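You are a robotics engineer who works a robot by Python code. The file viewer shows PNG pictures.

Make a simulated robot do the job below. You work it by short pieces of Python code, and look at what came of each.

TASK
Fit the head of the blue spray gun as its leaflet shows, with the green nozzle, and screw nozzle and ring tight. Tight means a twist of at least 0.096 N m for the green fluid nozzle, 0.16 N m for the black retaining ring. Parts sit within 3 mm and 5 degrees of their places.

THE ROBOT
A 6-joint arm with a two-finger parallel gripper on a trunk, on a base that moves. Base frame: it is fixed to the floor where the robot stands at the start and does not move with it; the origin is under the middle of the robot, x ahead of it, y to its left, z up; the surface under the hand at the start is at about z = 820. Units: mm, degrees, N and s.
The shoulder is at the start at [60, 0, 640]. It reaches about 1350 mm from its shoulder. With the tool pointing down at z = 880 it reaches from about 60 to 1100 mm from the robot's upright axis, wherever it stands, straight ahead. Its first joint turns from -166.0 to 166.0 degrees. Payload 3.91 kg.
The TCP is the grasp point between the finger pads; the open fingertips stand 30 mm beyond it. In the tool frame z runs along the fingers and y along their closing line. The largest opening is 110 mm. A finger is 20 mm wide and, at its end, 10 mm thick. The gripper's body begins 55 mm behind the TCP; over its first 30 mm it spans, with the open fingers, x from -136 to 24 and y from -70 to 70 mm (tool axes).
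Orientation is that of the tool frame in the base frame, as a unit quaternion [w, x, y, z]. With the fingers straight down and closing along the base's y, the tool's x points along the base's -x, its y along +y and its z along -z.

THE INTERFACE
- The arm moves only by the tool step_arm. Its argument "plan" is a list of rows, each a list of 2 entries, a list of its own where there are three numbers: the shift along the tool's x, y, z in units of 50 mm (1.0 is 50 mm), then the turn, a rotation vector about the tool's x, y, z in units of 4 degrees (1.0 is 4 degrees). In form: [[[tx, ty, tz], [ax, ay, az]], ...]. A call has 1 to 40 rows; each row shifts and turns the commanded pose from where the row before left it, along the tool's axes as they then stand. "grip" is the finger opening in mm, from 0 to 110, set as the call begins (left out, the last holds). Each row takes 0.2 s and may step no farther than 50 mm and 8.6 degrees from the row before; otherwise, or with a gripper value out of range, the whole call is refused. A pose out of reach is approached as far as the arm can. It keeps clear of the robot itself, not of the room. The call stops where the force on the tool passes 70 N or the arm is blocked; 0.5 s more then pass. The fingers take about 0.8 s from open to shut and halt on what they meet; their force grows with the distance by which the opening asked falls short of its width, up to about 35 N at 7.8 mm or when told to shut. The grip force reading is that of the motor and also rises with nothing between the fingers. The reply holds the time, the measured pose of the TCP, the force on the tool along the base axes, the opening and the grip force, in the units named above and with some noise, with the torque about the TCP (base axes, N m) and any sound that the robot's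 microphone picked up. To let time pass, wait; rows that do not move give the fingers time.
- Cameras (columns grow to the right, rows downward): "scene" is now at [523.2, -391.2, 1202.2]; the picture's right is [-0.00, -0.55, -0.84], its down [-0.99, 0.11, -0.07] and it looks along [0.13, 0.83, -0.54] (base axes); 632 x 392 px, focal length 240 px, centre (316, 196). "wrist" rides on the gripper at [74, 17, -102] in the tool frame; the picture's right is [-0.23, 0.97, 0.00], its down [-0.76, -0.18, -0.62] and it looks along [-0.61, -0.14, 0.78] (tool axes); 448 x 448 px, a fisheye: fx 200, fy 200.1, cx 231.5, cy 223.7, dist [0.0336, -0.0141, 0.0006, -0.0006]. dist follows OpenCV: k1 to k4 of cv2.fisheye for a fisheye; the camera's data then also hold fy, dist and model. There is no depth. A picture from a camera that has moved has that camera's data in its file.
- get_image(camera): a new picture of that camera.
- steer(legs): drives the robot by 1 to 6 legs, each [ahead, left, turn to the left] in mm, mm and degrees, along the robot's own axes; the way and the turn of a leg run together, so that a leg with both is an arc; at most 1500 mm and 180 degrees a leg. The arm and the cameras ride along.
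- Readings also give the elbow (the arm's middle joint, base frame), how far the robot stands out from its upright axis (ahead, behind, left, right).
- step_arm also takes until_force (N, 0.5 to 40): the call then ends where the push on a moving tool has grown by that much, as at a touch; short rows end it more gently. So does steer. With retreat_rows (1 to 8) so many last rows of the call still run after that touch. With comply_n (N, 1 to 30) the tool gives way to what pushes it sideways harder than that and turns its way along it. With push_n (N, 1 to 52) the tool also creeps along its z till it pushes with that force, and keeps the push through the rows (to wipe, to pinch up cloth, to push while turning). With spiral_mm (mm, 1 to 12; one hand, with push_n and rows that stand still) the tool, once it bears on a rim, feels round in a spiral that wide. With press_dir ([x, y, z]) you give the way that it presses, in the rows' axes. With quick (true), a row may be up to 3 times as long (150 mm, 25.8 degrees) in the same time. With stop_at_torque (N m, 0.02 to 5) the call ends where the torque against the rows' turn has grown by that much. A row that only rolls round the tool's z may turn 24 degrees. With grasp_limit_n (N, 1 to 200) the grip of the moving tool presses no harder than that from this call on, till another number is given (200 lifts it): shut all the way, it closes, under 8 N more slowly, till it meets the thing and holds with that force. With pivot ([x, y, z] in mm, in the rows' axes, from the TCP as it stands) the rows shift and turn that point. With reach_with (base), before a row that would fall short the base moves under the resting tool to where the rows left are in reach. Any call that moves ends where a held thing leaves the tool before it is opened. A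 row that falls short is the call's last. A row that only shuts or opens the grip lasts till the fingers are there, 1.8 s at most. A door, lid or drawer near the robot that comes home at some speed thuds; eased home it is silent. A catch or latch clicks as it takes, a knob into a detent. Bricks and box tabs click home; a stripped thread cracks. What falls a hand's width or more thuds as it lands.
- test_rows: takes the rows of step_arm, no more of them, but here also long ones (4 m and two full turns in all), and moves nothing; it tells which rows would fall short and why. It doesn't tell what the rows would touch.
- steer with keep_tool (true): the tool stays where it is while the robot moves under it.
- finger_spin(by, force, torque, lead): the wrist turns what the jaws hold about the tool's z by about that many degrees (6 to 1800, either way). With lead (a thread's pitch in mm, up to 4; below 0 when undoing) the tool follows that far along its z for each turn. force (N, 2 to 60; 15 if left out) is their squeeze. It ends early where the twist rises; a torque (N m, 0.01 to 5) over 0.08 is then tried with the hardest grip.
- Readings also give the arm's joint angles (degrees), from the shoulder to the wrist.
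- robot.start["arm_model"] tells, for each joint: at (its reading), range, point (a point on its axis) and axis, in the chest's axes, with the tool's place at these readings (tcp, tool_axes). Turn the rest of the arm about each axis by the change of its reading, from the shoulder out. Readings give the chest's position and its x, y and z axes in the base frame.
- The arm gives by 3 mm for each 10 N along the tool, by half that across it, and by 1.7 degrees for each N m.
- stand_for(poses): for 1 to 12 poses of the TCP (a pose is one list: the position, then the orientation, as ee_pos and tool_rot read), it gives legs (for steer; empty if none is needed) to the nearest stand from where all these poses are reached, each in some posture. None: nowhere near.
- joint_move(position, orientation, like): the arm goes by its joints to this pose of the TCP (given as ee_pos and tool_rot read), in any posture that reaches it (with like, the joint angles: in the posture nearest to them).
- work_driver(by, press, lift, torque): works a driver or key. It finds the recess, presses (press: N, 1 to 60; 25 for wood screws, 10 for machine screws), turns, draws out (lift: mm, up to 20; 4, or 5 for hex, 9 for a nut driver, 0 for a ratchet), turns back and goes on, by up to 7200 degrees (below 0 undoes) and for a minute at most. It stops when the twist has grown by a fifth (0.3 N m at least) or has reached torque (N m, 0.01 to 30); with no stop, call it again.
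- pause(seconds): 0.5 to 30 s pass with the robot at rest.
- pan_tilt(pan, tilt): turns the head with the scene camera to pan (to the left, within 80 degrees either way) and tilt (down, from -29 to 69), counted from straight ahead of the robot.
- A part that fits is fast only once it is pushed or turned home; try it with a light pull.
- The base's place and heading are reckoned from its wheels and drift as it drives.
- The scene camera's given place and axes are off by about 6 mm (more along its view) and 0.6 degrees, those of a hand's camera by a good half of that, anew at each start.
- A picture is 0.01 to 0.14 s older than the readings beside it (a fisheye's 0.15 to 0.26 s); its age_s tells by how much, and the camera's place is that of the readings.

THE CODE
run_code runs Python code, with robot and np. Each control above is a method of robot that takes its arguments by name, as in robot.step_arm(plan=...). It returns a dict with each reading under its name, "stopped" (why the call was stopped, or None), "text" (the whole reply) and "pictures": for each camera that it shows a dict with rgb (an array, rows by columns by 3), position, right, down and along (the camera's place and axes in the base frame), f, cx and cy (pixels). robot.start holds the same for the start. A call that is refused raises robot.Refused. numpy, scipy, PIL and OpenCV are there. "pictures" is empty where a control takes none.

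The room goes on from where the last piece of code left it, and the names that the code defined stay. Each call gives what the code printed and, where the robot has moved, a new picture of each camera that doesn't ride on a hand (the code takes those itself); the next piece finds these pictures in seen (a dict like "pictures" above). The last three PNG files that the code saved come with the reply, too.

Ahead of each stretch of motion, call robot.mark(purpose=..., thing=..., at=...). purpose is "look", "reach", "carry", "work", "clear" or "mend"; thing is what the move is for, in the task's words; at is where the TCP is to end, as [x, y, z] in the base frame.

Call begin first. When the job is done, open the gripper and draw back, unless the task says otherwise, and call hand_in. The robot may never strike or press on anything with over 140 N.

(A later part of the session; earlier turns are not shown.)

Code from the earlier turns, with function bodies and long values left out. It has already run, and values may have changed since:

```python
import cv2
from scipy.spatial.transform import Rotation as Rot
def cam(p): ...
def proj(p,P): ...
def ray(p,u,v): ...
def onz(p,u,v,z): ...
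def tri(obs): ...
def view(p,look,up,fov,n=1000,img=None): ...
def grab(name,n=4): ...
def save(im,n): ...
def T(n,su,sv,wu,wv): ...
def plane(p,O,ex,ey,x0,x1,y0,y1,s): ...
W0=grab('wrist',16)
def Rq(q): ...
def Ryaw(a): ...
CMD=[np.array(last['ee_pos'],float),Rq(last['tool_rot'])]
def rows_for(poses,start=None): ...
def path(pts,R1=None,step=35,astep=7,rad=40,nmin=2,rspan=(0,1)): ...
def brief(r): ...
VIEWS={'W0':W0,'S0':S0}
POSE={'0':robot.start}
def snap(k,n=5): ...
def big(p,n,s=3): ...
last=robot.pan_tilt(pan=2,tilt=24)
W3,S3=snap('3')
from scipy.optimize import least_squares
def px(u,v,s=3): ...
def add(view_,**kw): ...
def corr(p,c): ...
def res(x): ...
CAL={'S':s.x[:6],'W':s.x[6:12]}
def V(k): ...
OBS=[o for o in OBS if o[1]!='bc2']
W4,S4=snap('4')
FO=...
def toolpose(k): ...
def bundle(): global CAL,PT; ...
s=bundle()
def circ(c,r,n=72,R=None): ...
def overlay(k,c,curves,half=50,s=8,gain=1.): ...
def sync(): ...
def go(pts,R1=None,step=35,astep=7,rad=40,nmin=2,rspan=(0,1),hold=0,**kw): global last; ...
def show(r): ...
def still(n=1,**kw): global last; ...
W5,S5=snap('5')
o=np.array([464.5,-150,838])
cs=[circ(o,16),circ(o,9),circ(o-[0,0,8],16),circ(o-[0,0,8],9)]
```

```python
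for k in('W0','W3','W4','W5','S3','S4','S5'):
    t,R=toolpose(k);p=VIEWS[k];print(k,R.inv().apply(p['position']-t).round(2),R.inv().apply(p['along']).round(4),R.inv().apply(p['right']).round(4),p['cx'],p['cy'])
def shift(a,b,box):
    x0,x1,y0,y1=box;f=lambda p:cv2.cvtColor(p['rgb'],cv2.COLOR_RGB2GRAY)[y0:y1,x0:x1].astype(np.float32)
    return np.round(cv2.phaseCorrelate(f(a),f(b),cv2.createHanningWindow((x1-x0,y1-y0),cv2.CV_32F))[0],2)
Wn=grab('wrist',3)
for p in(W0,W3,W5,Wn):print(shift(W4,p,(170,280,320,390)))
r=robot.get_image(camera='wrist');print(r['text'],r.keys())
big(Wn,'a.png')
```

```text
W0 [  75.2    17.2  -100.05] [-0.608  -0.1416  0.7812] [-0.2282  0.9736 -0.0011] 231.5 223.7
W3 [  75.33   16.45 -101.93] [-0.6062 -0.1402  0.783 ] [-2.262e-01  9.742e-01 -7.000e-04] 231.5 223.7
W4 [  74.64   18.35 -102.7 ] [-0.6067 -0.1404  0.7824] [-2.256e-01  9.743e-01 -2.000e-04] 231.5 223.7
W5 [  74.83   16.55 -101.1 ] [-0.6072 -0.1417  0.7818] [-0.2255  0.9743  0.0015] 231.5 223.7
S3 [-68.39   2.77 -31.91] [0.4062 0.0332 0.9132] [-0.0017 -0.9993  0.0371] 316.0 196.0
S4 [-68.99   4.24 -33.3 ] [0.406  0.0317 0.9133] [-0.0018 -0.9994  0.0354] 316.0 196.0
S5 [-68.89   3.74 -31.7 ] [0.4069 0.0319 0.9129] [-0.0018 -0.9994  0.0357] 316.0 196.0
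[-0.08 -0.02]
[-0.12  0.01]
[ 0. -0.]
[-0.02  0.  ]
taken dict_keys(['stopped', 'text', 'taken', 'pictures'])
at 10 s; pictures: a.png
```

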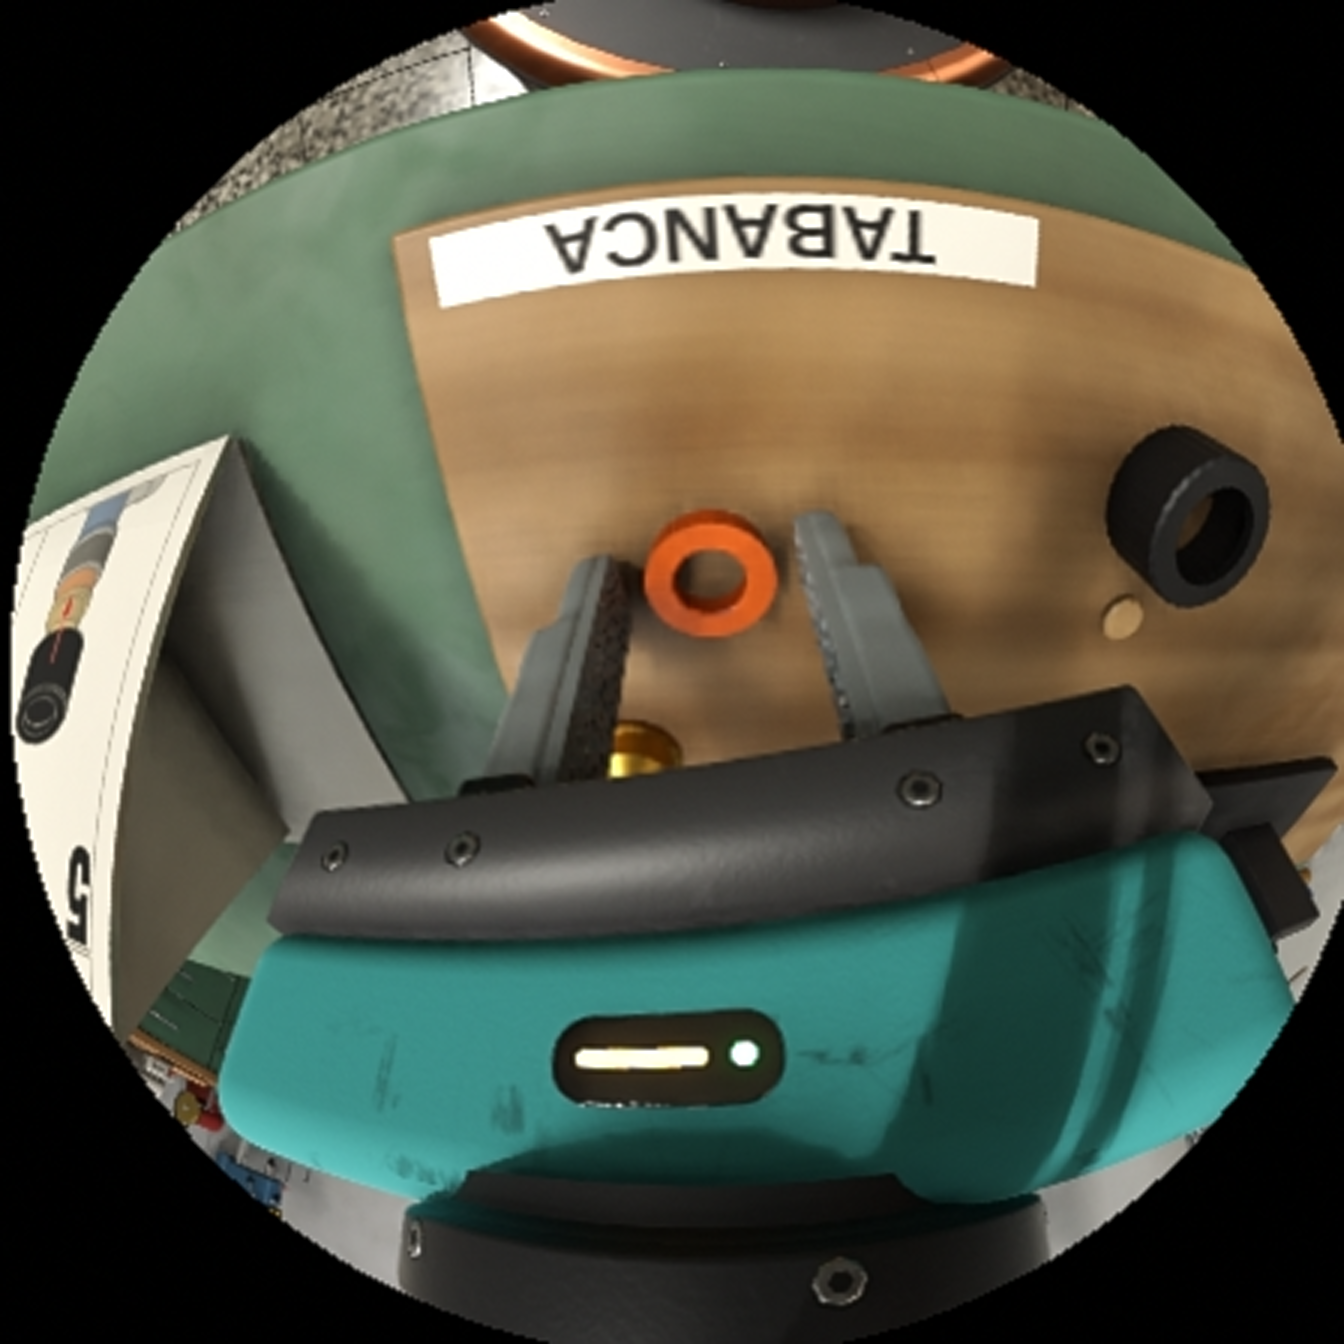

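```python
print(VIEWS['W5']['position'],VIEWS['S5']['position'])
for i in range(4):
    print(robot.get_image(camera='wrist')['pictures']['wrist']['position'],robot.get_image(camera='scene')['pictures']['scene']['position'])
print(VIEWS['W1']['position'],VIEWS['W2']['position'],VIEWS['W3']['position'])
print(last['pictures'].keys(), [ (k,POSE[k]['pictures']['scene']['position']) for k in POSE if 'scene' in POSE[k]['pictures']], seen['scene']['position'])
print(shift(W5,Wn,(210,265,165,220)))
```

```text
[ 390.1 -133.   964.4] [ 533.8 -146.1  895. ]
[ 390.1 -133.   964.4] [ 533.8 -146.1  895. ]
[ 390.1 -133.   964.4] [ 533.8 -146.1  895. ]
[ 390.1 -133.   964.4] [ 533.8 -146.1  895. ]
[ 390.1 -133.   964.4] [ 533.8 -146.1  895. ]
[ 387.3 -116.5 1113.4] [ 387.5 -116.5 1113.4] [ 387.5 -116.5 1113.4]
dict_keys([]) [('0', array([ 523.2, -391.2, 1202.2]))] [ 533.8 -146.1  895. ]
[0.01 0.01]
at 10 s; pictures: none, as the robot has not moved
```

```python
add('W5',orange=(710,580),black=(1214,532),dot=(1123,618),bc=(394,237),l1=(1035,287),l2=(1039,216),l3=(440,308),l4=(429,238))
OBS.append(('S5','orange',325.1,318.0))
print(proj(V('S5'),[464.5,-150,838]))
OBS[-1]=('S5','orange',*proj(V('S5'),[464.5,-150,838])[0])
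def intool(k):
    t,R=toolpose(k);p=V(k);return np.r_[R.inv().apply(p['position']-t),(R.inv()*Rot.from_matrix(np.stack([p['right'],p['down'],p['along']],1))).as_rotvec(degrees=True)]
MOUNT={'S':intool('S4'),'W':intool('W4')};DP={}
def tpose(k,dp=None):
    t,R=toolpose(k);d=(DP if dp is None else dp).get(k[1:],np.zeros(6));return t+d[:3],Rot.from_rotvec(d[3:],degrees=True)*R
def mounted(p,m,t=np.zeros(3),R=Rot.identity()):
    q=dict(p);q['position']=t+R.apply(m[:3]);q['right'],q['down'],q['along']=(R*Rot.from_rotvec(m[3:],degrees=True)).as_matrix().T;return q
def V(k,M=None,dp=None,cal=None):
    if k in('S0','S1','S2'): return corr(VIEWS[k],CAL['S'] if cal is None else cal)
    return mounted(VIEWS[k],(M or MOUNT)[k[0]],*tpose(k,dp))
def bundle():
    global PT,MOUNT,DP
    names=sorted({o[1] for o in OBS});ks=sorted({o[0][1:] for o in OBS}-{'1','2'});vs=sorted({o[0] for o in OBS})
    X0={n:tri([(V(o[0]),o[2],o[3]) for o in OBS if o[1]==n])[0] for n in names};m=21+6*len(ks)
    def un(x): return {'S':x[:6],'W':x[6:12]},dict(zip(ks,x[21:m].reshape(-1,6))),dict(zip(names,x[m:].reshape(-1,3)))
    def res(x):
        M,dp,P=un(x);C={k:V(k,M,dp,x[15:21]) for k in vs}
        r=[(proj(C[k],P[n])[0]-[u,v])/(1.2 if k in('S0','S1','S2') else .4) for k,n,u,v in OBS]
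        for k,a,b,u,v in FO: r.append((proj(mounted(VIEWS[k],M[k[0]]),[a*x[12],b*x[13],x[14]])[0]-px(u,v))/.6)
        return np.r_[np.concatenate(r),(x[12]-10)/1,(x[13]-29.8)/.5,(x[14]-30)/.3,x[15:18]/4,x[18:21]/.5,(x[21:m].reshape(-1,6)/[.5,.5,.5,.1,.1,.1]).ravel()]
    s=least_squares(res,np.r_[MOUNT['S'],MOUNT['W'],10,29.8,30,CAL['S'],np.zeros(6*len(ks)),np.concatenate([X0[n] for n in names])],loss='soft_l1',x_scale='jac')
    sd=np.sqrt(np.diag(np.linalg.inv(s.jac.T@s.jac)));MOUNT,DP,PT=un(s.x);CAL['S']=s.x[15:21]
    print(s.x[:21].round(2),sd[:21].round(2),'rms',np.sqrt(np.mean(s.fun**2)))
    for k in DP:print(k,DP[k].round(2))
    for n,e in zip(names,sd[m:].reshape(-1,3)):print(n,PT[n].round(1),e.round(1))
    return s
np.set_printoptions(suppress=True,linewidth=160)
s=bundle()
t,R=tpose('S5');print('ring top in tool',R.inv().apply(PT['orange']-t))
g=onz(V('S1'),*px(1192,271),PT['gun'][2])
cs=[circ(g,5),circ(g,8),circ(g-[0,0,5],8.5),circ(g-[0,0,5],18),circ(g-[0,0,20],19)]
save(overlay('S1',g-[0,0,8],cs,56,10),'a.png')
```

```text
[[324.38486469 317.66545818]]
[ -65.51    1.52  -29.32  -20.17   17.72  -89.05   72.71   13.64 -101.2   -27.69  -35.18   98.34    9.22   30.35   30.04    3.37    2.54    4.01   -0.06
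    0.21    0.1 ] [0.56 0.37 0.56 0.27 0.23 0.17 0.74 0.53 0.8  0.24 0.23 0.2  0.15 0.23 0.3  1.38 1.21 0.8  0.2  0.22 0.16] rms 0.7395278197056434
0 [ 0.09 -0.02 -0.07 -0.05 -0.01 -0.12]
3 [-0.3  -0.31 -0.06  0.01 -0.02  0.03]
4 [ 0.28  0.47  1.13  0.02 -0.03  0.01]
5 [-0.05 -0.03 -0.81 -0.02  0.06 -0.  ]
bc [ 366.1 -196.9  831. ] [0.7 0.6 0.9]
black [465.9 -15.8 850.4] [0.6 1.  1.2]
cap [ 527.2 -189.   852.3] [0.6 0.6 1. ]
dot [504.1 -27.7 833.4] [0.6 0.8 1.1]
gun [655.7  19.9 983.4] [3.  3.4 4.1]
l1 [407.  -62.8 831. ] [0.6 0.7 1. ]
l2 [390.6 -60.  830.9] [0.7 0.7 1.3]
l3 [ 386.1 -191.5  831.7] [0.7 0.6 0.9]
l4 [ 370.1 -188.9  831.9] [0.7 0.6 0.9]
orange [ 464.6 -149.6  838.4] [0.5 0.4 0.8]
pl1 [583.  -27.6 836.8] [1.2 1.1 2. ]
ring top in tool [ 0.20004675  0.18120595 24.07212238]
at 10 s; pictures: a.png
```

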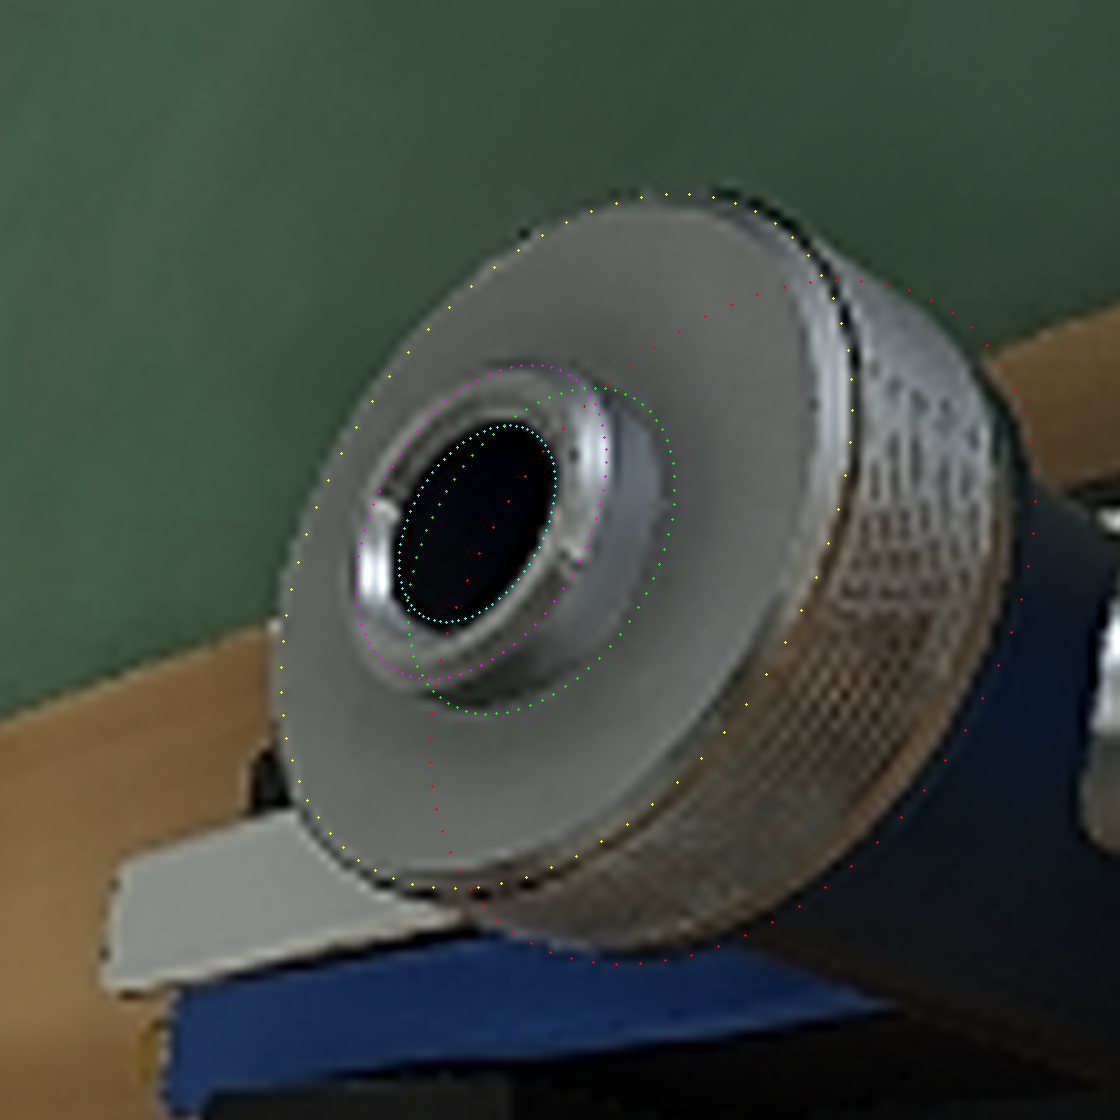

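```python
still(1,grip=0,grasp_limit_n=14)
if 27<last['grip_width']<34:
    robot.mark(purpose='carry',thing='orange ring',at=[656,20,1035])
    go([[465,-150,930],[560,-65,1050],[656,20,1050],[656,20,1035]],Ryaw(0),step=42,rad=60)
    W6,S6=snap('6');big(W6,'a.png');big(S6,'b.png')
```

```text
clock: 11.8 | ee_pos: [464.9, -150.5, 862.6] | tool_rot: [0.003, 0.0, 1.0, 0.0] | ft_force: [-0.3, 0.7, -0.4] | mean force: [0.13, 0.19, 0.27] | moment: [0.02, -0.02, -0.01] | grip_width: 30.6 | gripper_force: 14.1 | joint angles: [20.3, -13.9, 0.0, 125.3, 0.1, 68.3, -20.4] | joints allow a turn about the tool's z of: [190.0, -150.0]
clock: 15.0 | ee_pos: [657.2, 21.2, 1035.7] | tool_rot: [-0.001, 0.0, 1.0, 0.001] | ft_force: [-0.8, -0.6, -0.2] | moment: [0.02, 0.0, 0.0] | grip_width: 30.6 | gripper_force: 13.4 | joint angles: [-2.0, 0.0, 0.0, 93.8, 0.0, 86.3, 2.0] | joints allow a turn about the tool's z of: [170.0, -170.0]
at 15 s; pictures: scene, a.png, b.png
```

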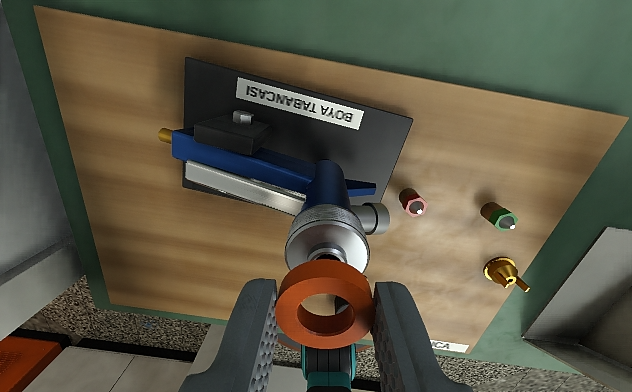

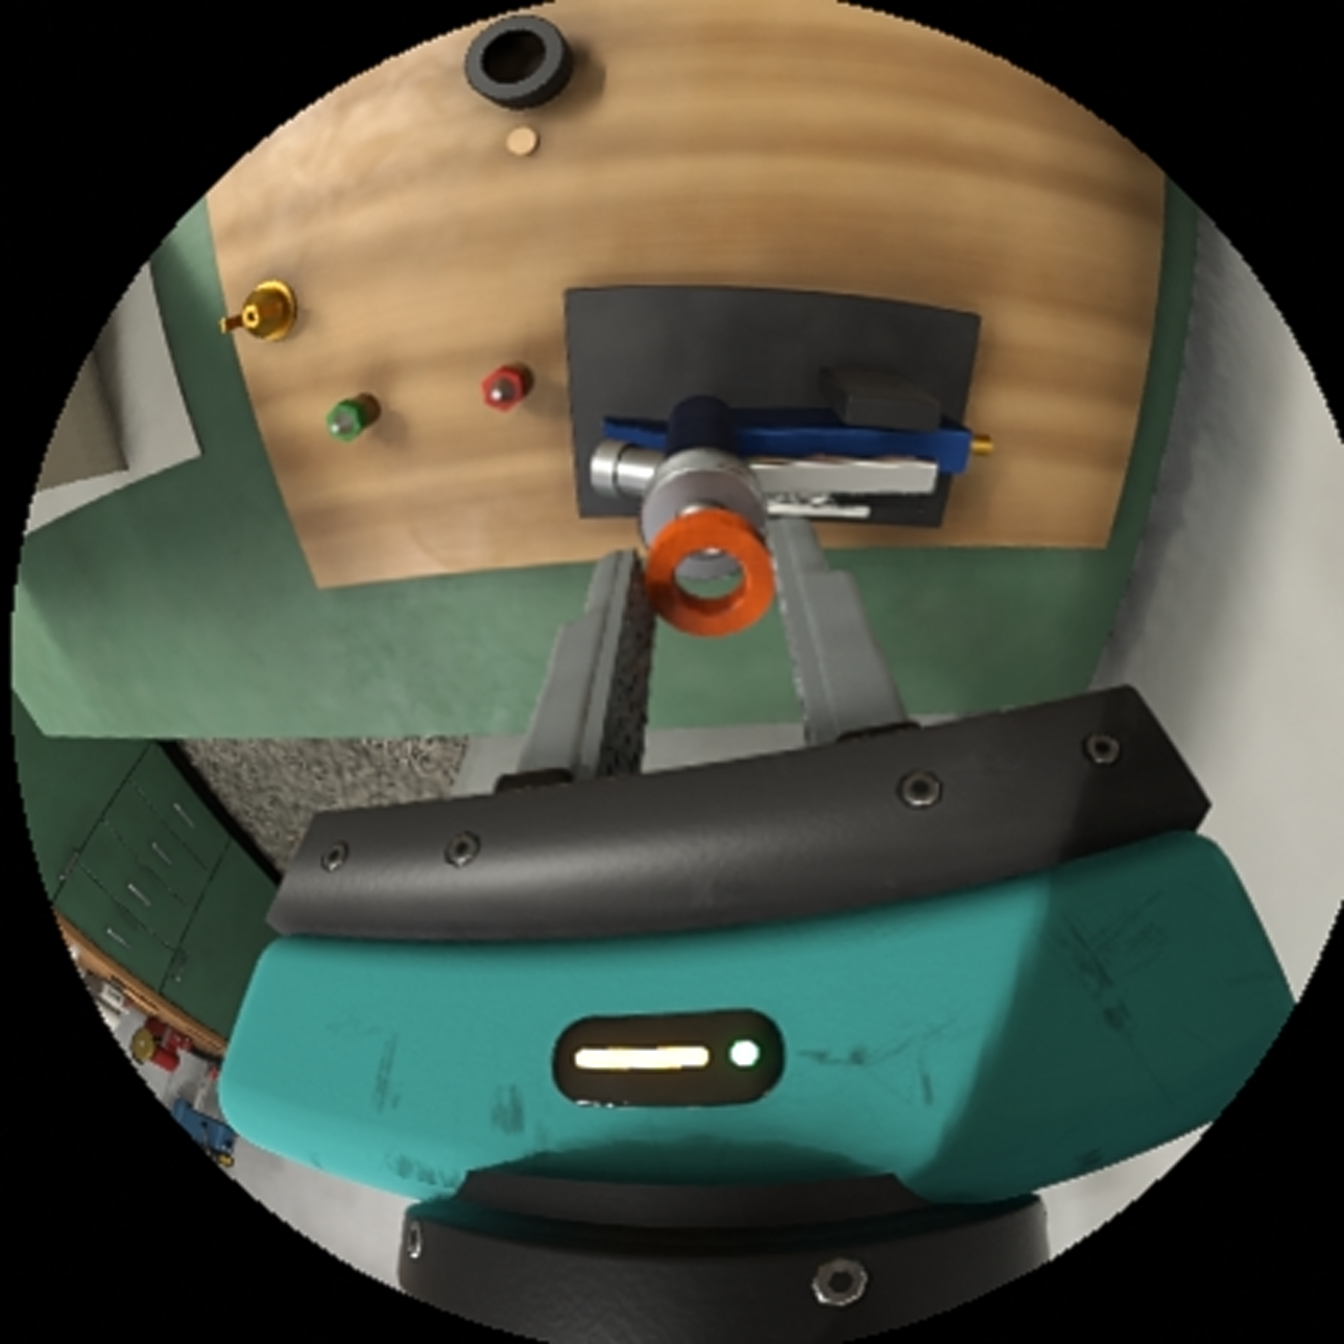

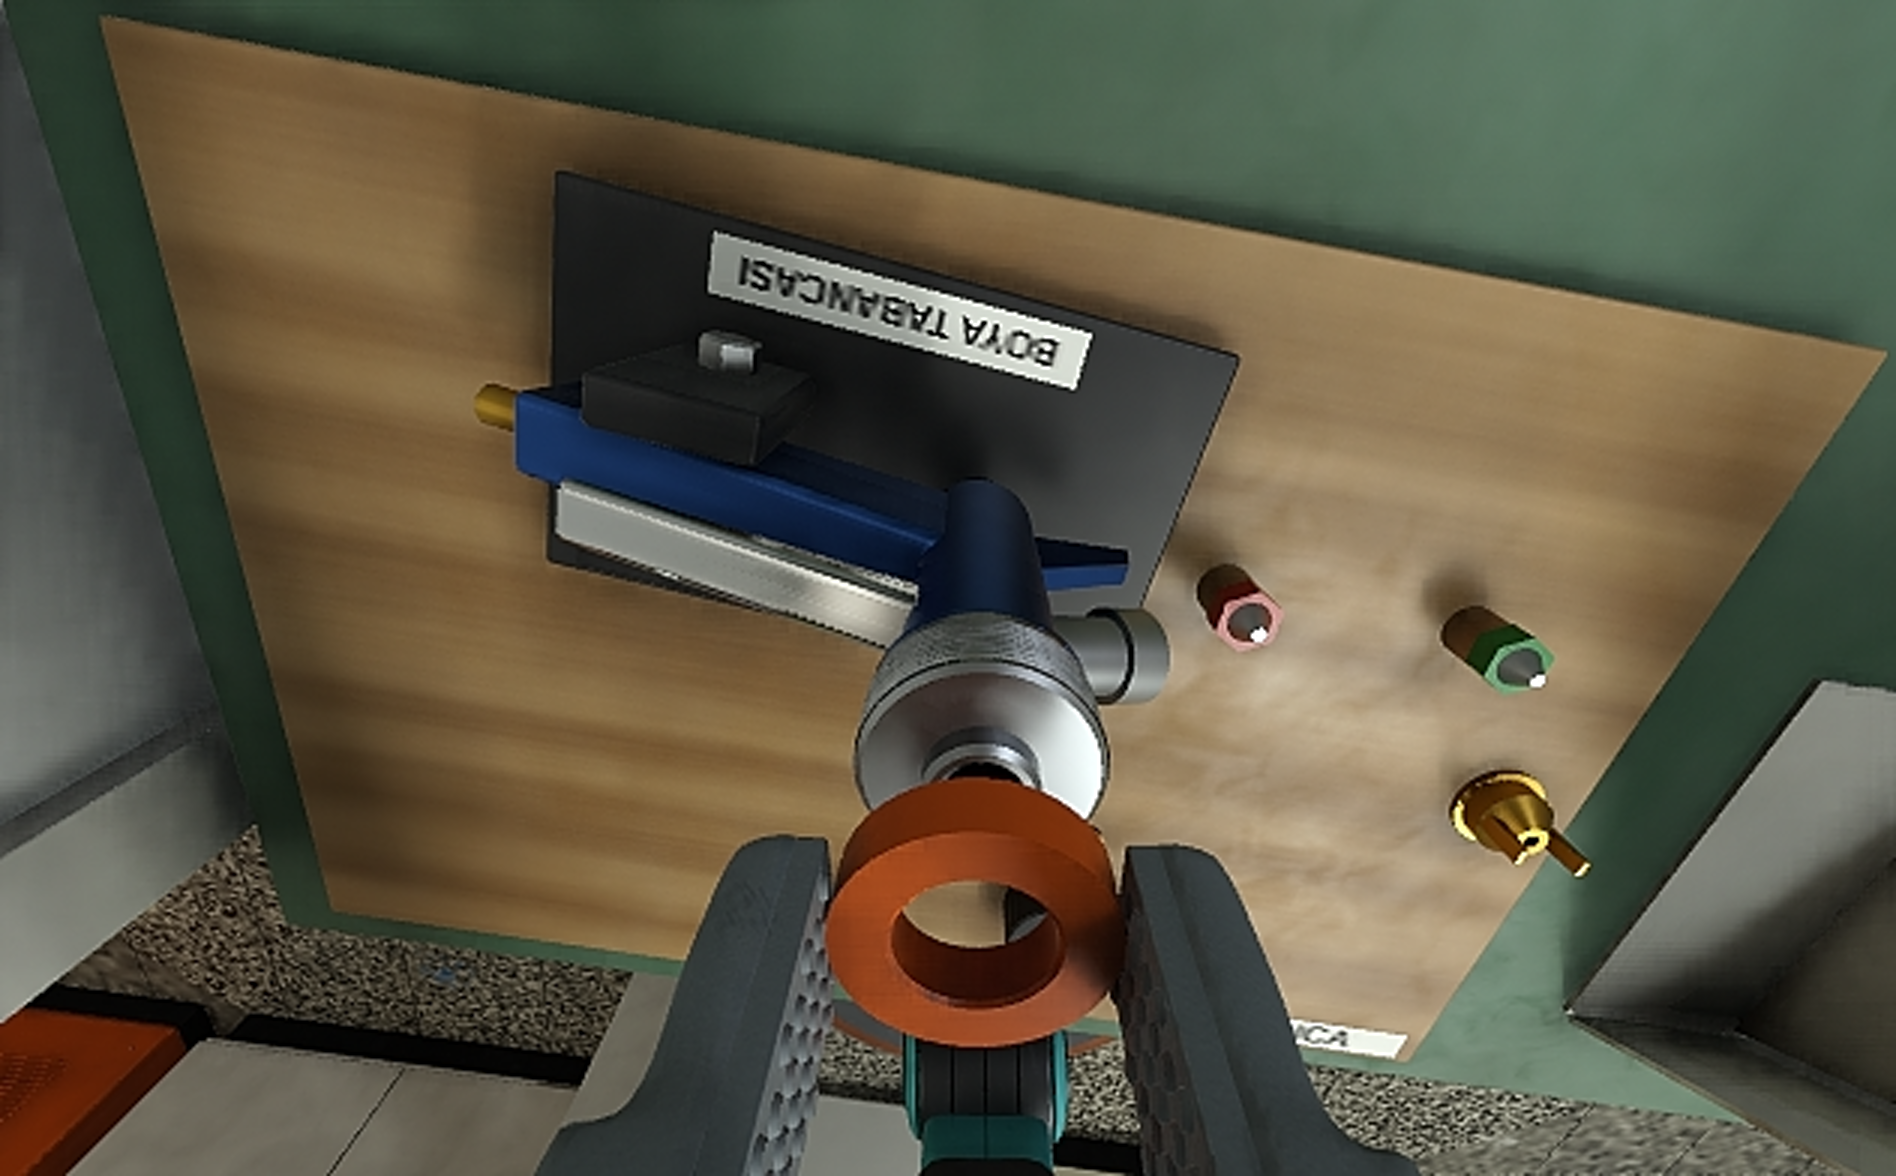

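```python
add('W6',black=(511,55),dot=(521,141),cap=(251,316),pl1=(566,290),pl2=(980,316),pl3=(941,527),pl4=(580,518),b2=(319,588),b3=(1106,548),gt=(338,427),rt=(499,391))
add('S6',cap=(1532,841),pl2=(547,560),pl3=(557,171),pl4=(1240,356),b2=(1887,352),b3=(101,16),gt=(1538,681),rt=(1259,635),l3=(1407,1034),l4=(1392,1059),bc=(1408,1063))
add('W3',gt=(722,696),pl2=(1190,613))
add('S1',pl2=(1131,576),b3=(1014,345))
s=bundle()
t,R=tpose('S6')
def guncs(g): g=np.array(g,float);return [circ(g,5),circ(g,8),circ(g-[0,0,5],8.5),circ(g-[0,0,5],17),circ(g-[0,0,6],18),circ(g-[0,0,20],18)]
g=PT['gun'];o=t+R.apply([.2,0,24]);cs=guncs(g)+[np.r_[circ(o,16),circ(o-[0,0,8],16)]]
save(np.hstack([overlay('S6',g,cs,96,5),overlay('W6',g,cs,40,12)]),'a.png')
save(np.hstack([overlay('S6',g-[0,0,8],cs,48,10),overlay('W6',g-[0,0,8],cs,24,20)]),'b.png')
```

```text
[ -65.37    1.49  -29.21  -20.2    17.68  -89.09   72.42   13.73 -101.18  -27.61  -35.15   98.48    9.19   30.29   30.05    3.61    2.4     3.85   -0.08
    0.16    0.07] [0.38 0.26 0.46 0.2  0.15 0.11 0.55 0.43 0.53 0.16 0.19 0.13 0.14 0.18 0.3  1.25 1.   0.54 0.17 0.2  0.13] rms 0.8050080458714945
0 [ 0.05 -0.03 -0.03 -0.03 -0.01 -0.08]
3 [-0.24 -0.41 -0.07  0.02 -0.02  0.02]
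4 [ 0.37  0.51  1.27  0.05 -0.03  0.02]
5 [-0.01  0.03 -0.6   0.    0.05 -0.01]
6 [-0.04  0.09 -0.13 -0.07  0.01  0.  ]
b2 [ 699.7 -252.   830. ] [0.7 2.3 2.2]
b3 [783.2 259.4 830.6] [1.5 3.5 3.4]
bc [ 366.1 -196.8  831. ] [0.6 0.5 0.8]
black [465.5 -17.1 852.2] [0.6 0.9 1.1]
cap [ 527.2 -189.1  852. ] [0.5 0.5 0.7]
dot [504.1 -28.2 834. ] [0.5 0.6 0.8]
gt [ 604.7 -155.8  865.9] [0.6 0.8 0.9]
gun [655.4  19.3 984. ] [3.  3.3 4. ]
l1 [407.3 -62.8 831.4] [0.6 0.5 0.8]
l2 [390.9 -60.  831.4] [0.6 0.6 1.1]
l3 [ 386.1 -191.4  831.5] [0.6 0.5 0.7]
l4 [ 370.1 -188.7  831.8] [0.6 0.5 0.8]
orange [ 464.7 -149.5  838.6] [0.5 0.4 0.6]
pl1 [583.3 -27.9 837.3] [0.7 0.6 1.5]
pl2 [630.6 166.  841. ] [0.8 1.1 1.5]
pl3 [745.6 136.7 842. ] [0.9 1.2 2.1]
pl4 [698.7 -55.4 843.7] [0.7 0.9 1.9]
rt [618.2 -67.5 864.1] [0.8 1.  1.5]
at 15 s; pictures: a.png, b.png
```

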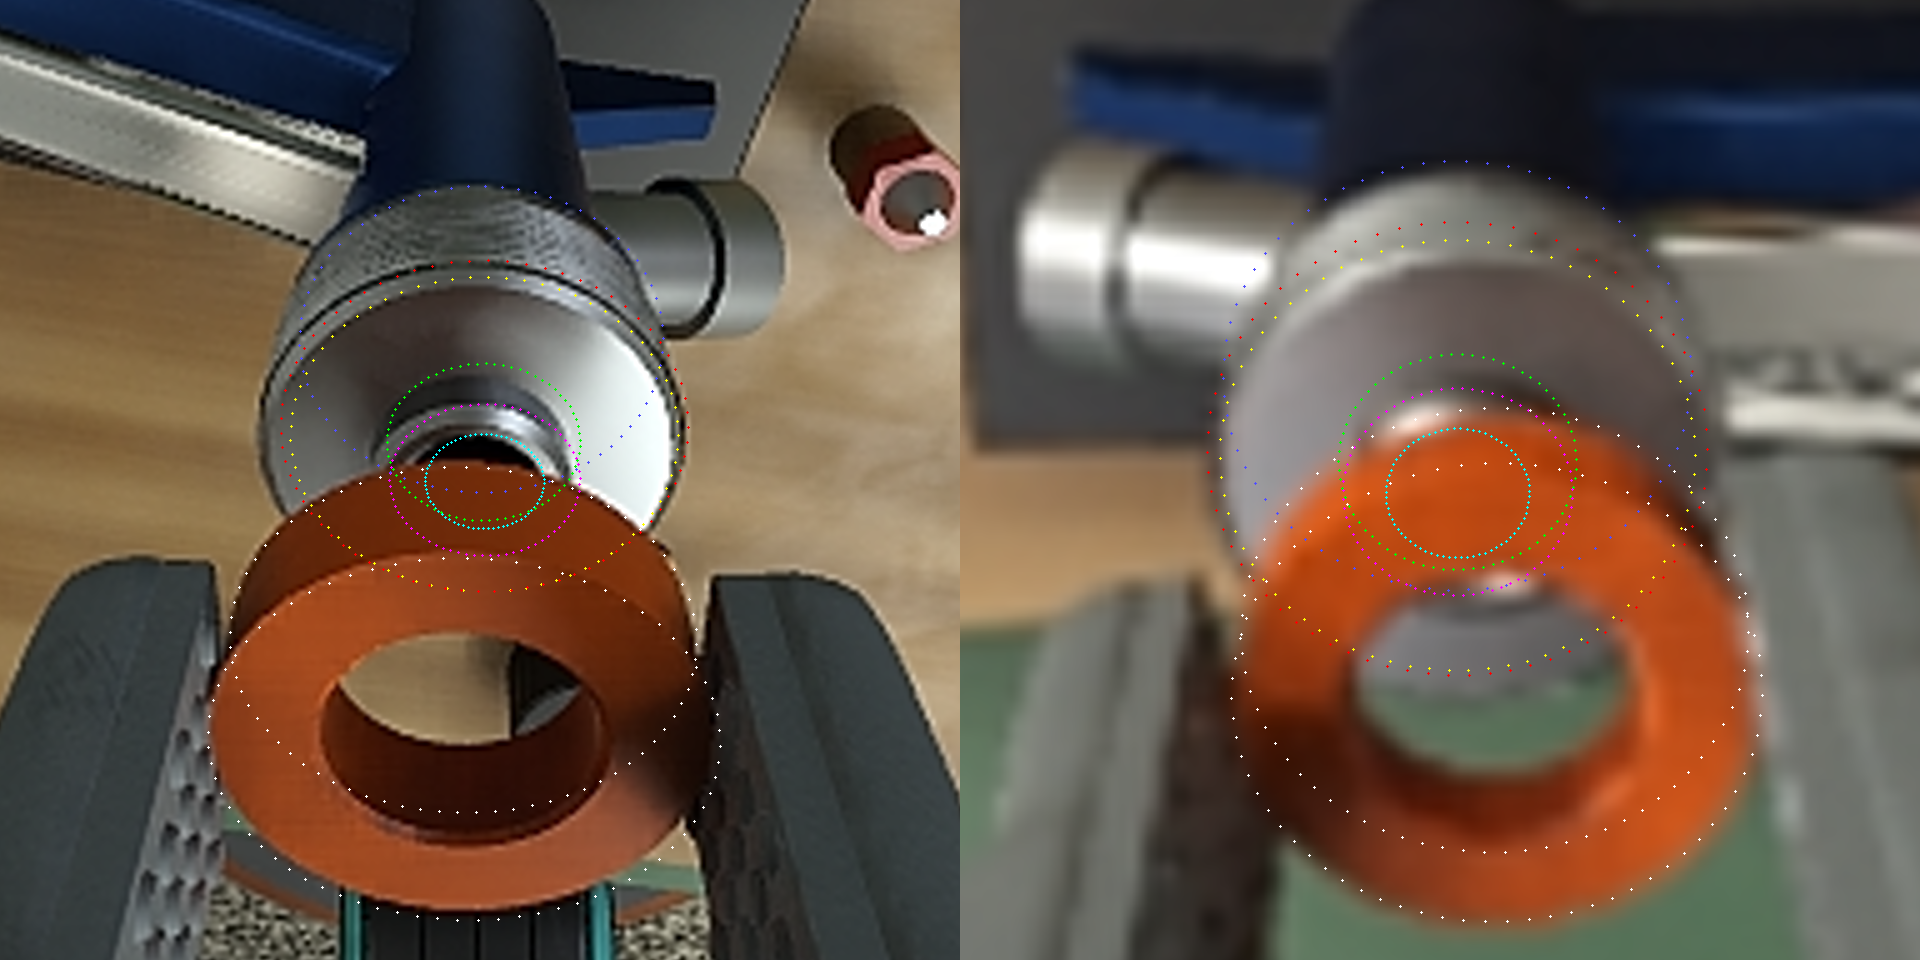

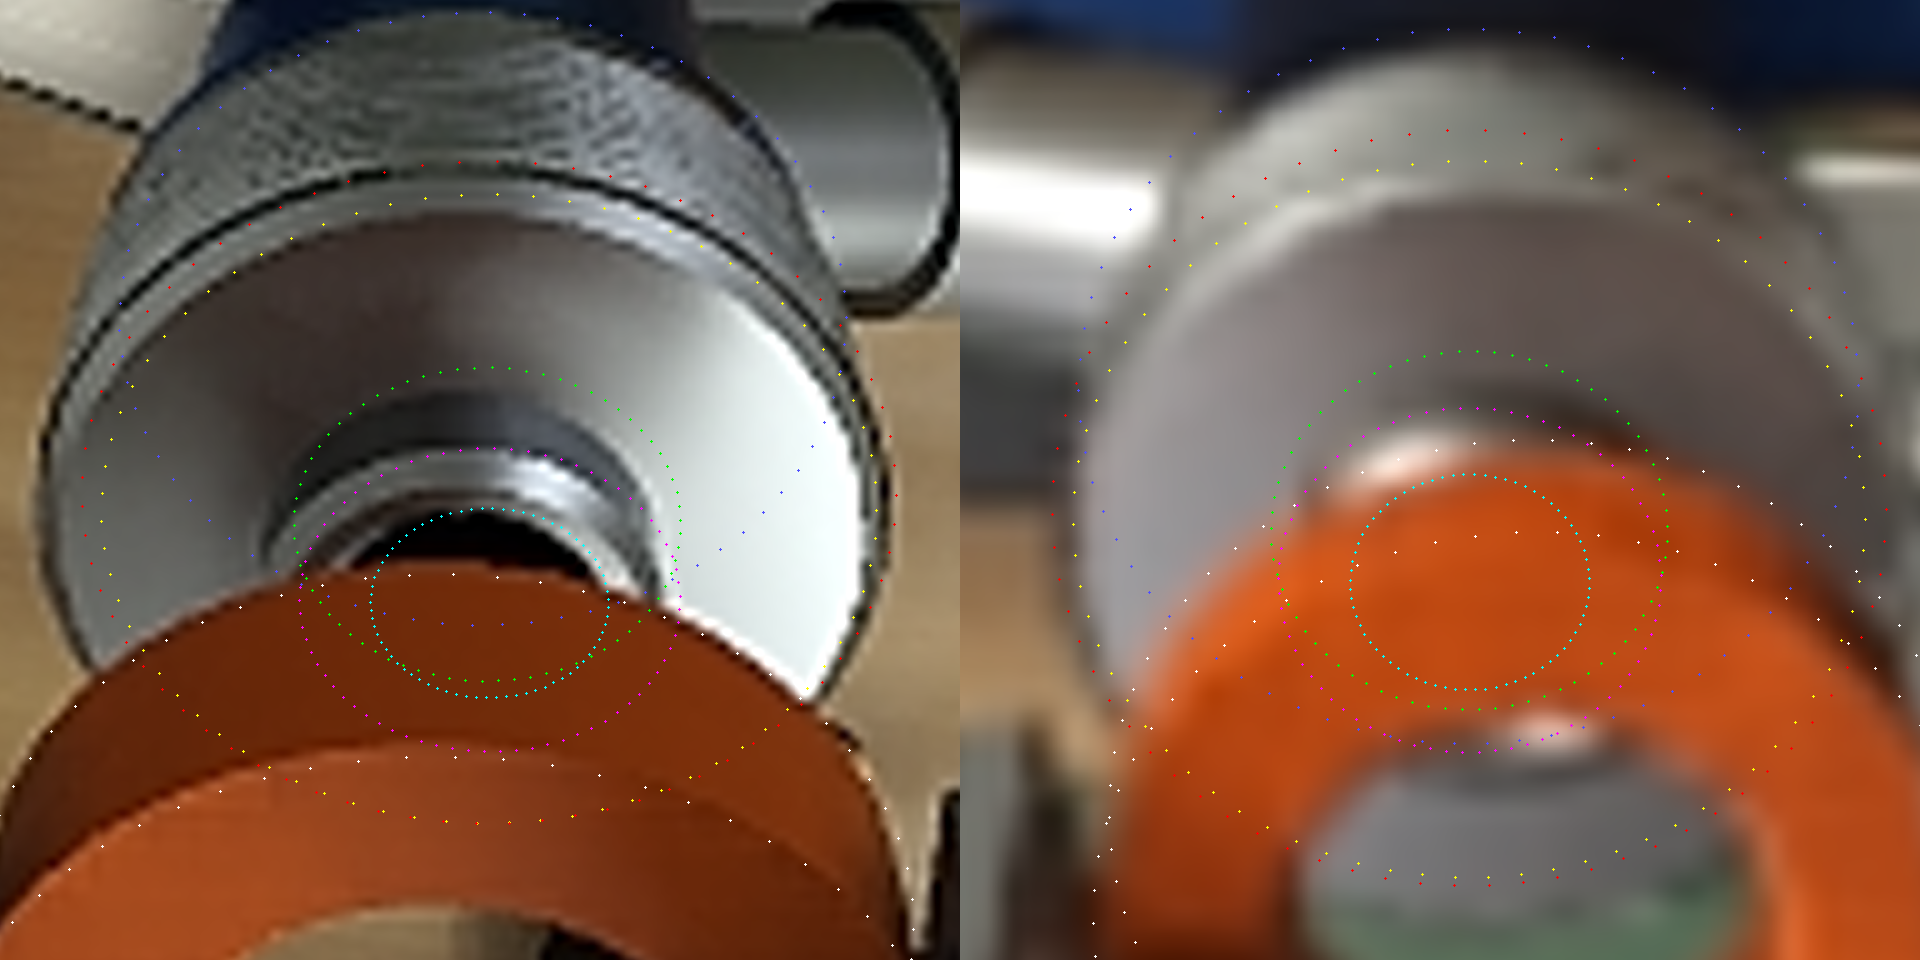

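```python
def c2p(k,c,half,s,pts,xo=0):
    u,v=proj(V(k),c)[0];u0,v0=int(u-half),int(v-half)
    return [(k,u0+(x-xo+.5)/s-.5,v0+(y+.5)/s-.5) for x,y in pts]
def fitcirc(obs,c0,r0,fixr=False,fixz=False):
    C={k:V(k) for k in {o[0] for o in obs}};ds=[(C[k]['position'],ray(C[k],u,v)) for k,u,v in obs]
    def res(x): return np.r_[[np.linalg.norm((p+d*(x[2]-p[2])/d[2])[:2]-x[:2])-x[3] for p,d in ds],(x[3]-r0)*(100 if fixr else .01),(x[2]-c0[2])*(100 if fixz else .001)]
    s=least_squares(res,np.r_[c0,r0],loss='soft_l1',f_scale=.25);print('fit',s.x.round(2),'rms',np.sqrt(np.mean(s.fun**2)).round(2),len(obs));return s.x
from scipy.ndimage import map_coordinates,gaussian_filter1d
def edges(k,c,r,angs,w=1.5,feat=None,sign=0):
    p=V(k);im=p['rgb'].astype(float);im=im if feat is None else feat(im)[...,None];out=[];rs=np.linspace(r-w,r+w,61)
    for a in np.radians(angs):
        uv=proj(p,np.array(c)+rs[:,None]*[np.cos(a),np.sin(a),0])
        pr=np.stack([map_coordinates(im[...,j],[uv[:,1],uv[:,0]],order=1) for j in range(im.shape[2])],1)
        sg=.7/np.linalg.norm(uv[1]-uv[0]);d=gaussian_filter1d(pr,min(sg,10),axis=0,order=1,mode='nearest')
        m=np.linalg.norm(d,axis=1) if sign==0 else sign*d.sum(1);i=np.argmax(m)
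        if 3<i<57: out.append((k,*uv[i]))
    return out
cc=g-[0,0,8]
ob=c2p('S6',cc,48,10,[(470,212),(300,256),(180,340),(700,283),(800,378),(862,520),(812,690)])+c2p('W6',cc,24,20,[(1490,205),(1200,325),(1092,500),(1480,900),(1330,235),(1750,300)],960)
G1=fitcirc(ob,g-[0,0,5],17)
ob=c2p('S6',cc,48,10,[(470,390),(268,555),(657,555),(330,440),(610,450)])+c2p('W6',cc,24,20,[(1490,385),(1490,785),(1640,455)],960)
G2=fitcirc(ob,g-[0,0,5],8.5)
org=lambda im:(im[...,0]-im[...,1])/(im.sum(-1)+30)*300
ob=edges('S6',o,16,np.r_[120:241:6],feat=org,sign=-1)+edges('S6',o,16,np.r_[-50:51:6])+edges('W6',o,16,np.r_[-100:101:6],w=2.5,feat=org,sign=-1)+edges('W6',o,16,np.r_[150:211:6],w=2)
O1=fitcirc(ob,o,16);print(t,R.inv().apply(O1[:3]-t))
cs=guncs(G1[:3]+[0,0,4.5])+[np.r_[circ(O1[:3],16),circ(O1[:3]-[0,0,8],16)]]
save(np.hstack([overlay('S6',g,cs,96,5),overlay('W6',g,cs,40,12)]),'a.png')
```

```text
fit [656.03  19.8  981.37  16.42] rms 0.21 13
fit [656.55  20.35 982.83   8.58] rms 0.41 8
fit [ 656.83   21.31 1011.11   16.19] rms 0.55 83
[ 657.16151625   21.29391913 1035.57145072] [ 0.27304477 -0.00400694 24.4573618 ]
at 15 s; pictures: a.png
```

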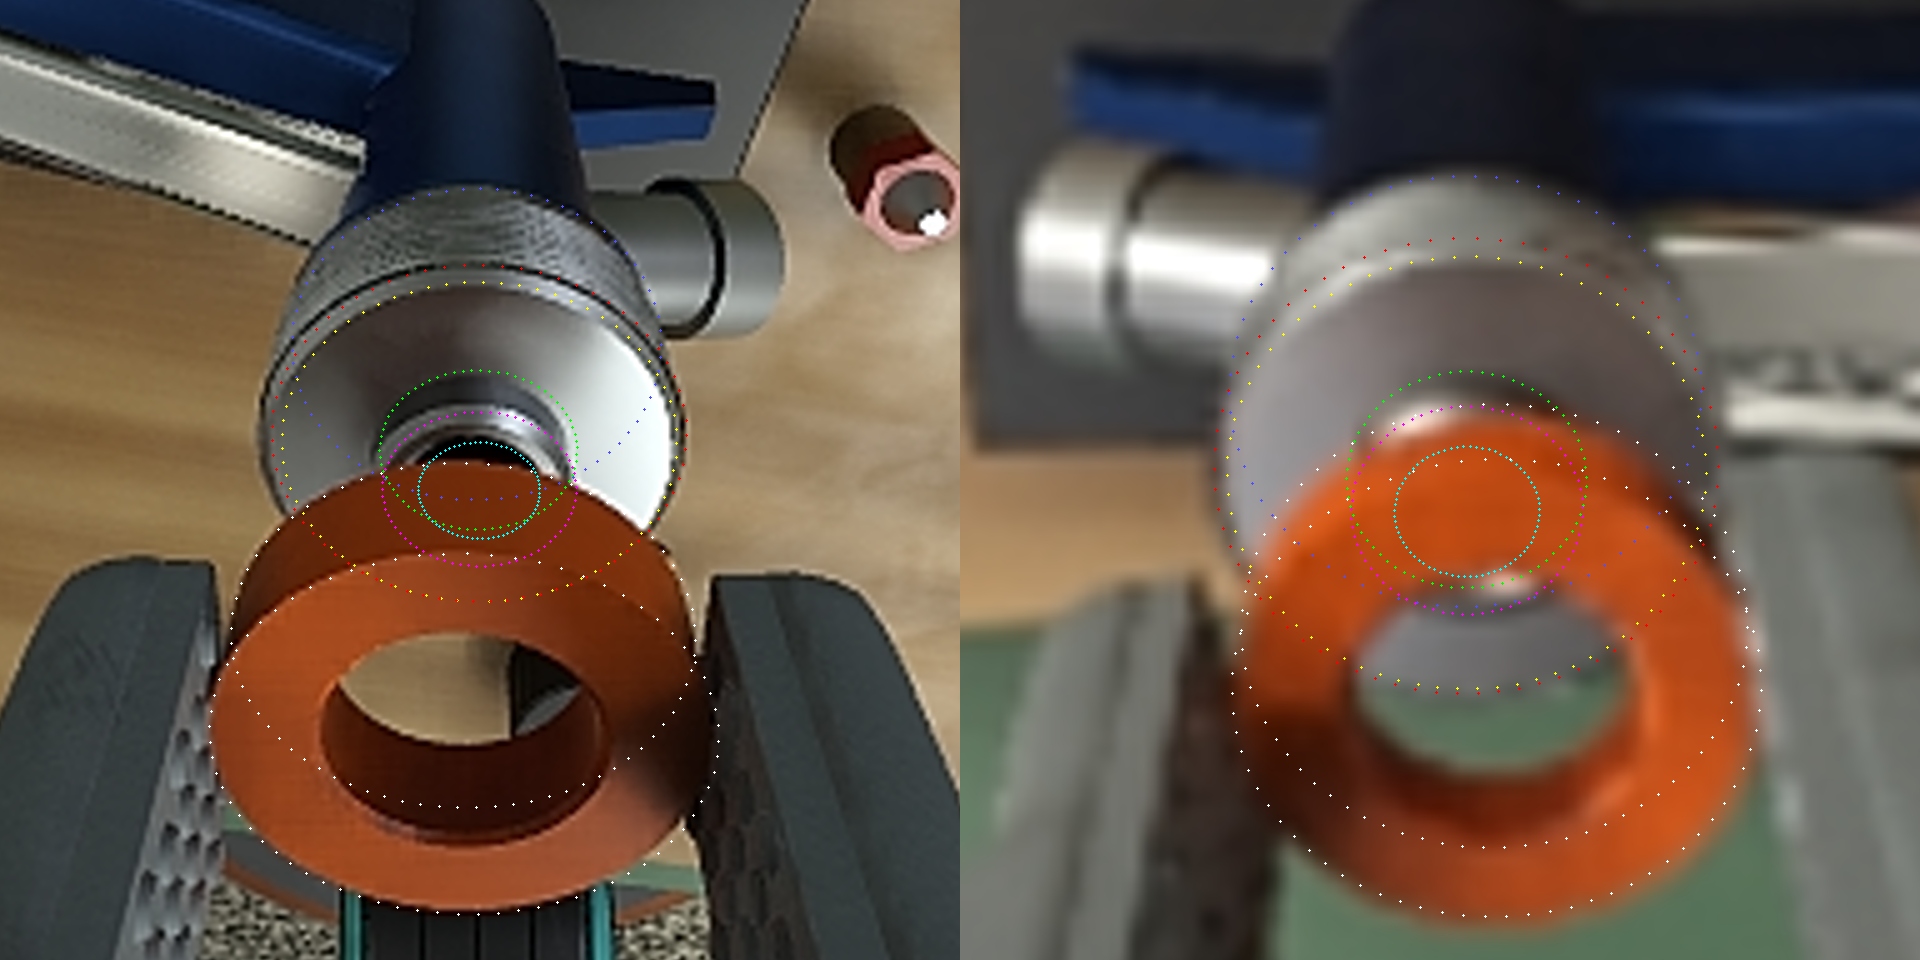

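```python
GUN=np.array([656.2,20.2,986.])
robot.mark(purpose='carry',thing='orange ring',at=[656.5,20.2,1014])
go([[656.5,20.2,1021]],Ryaw(0),step=5)
W7,S7=snap('7');t,R=tpose('S7');o=t+R.apply([.3,0,24.4])
cs=guncs(GUN+[0,0,.5])+[np.r_[circ(o,16),circ(o-[0,0,8],16)]]
save(np.hstack([overlay('S7',GUN,cs,80,6),overlay('W7',GUN,cs,40,12)]),'a.png')
```

```text
clock: 16.2 | ee_pos: [656.1, 20.1, 1020.9] | tool_rot: [-0.002, 0.0, 1.0, 0.0] | ft_force: [0.5, 0.5, -0.4] | moment: [0.01, -0.02, 0.0] | grip_width: 30.6 | gripper_force: 13.2 | joint angles: [-2.0, -0.1, 0.0, 95.5, 0.0, 84.7, 2.0] | joints allow a turn about the tool's z of: [170.0, -170.0]
at 16 s; pictures: scene, a.png
```

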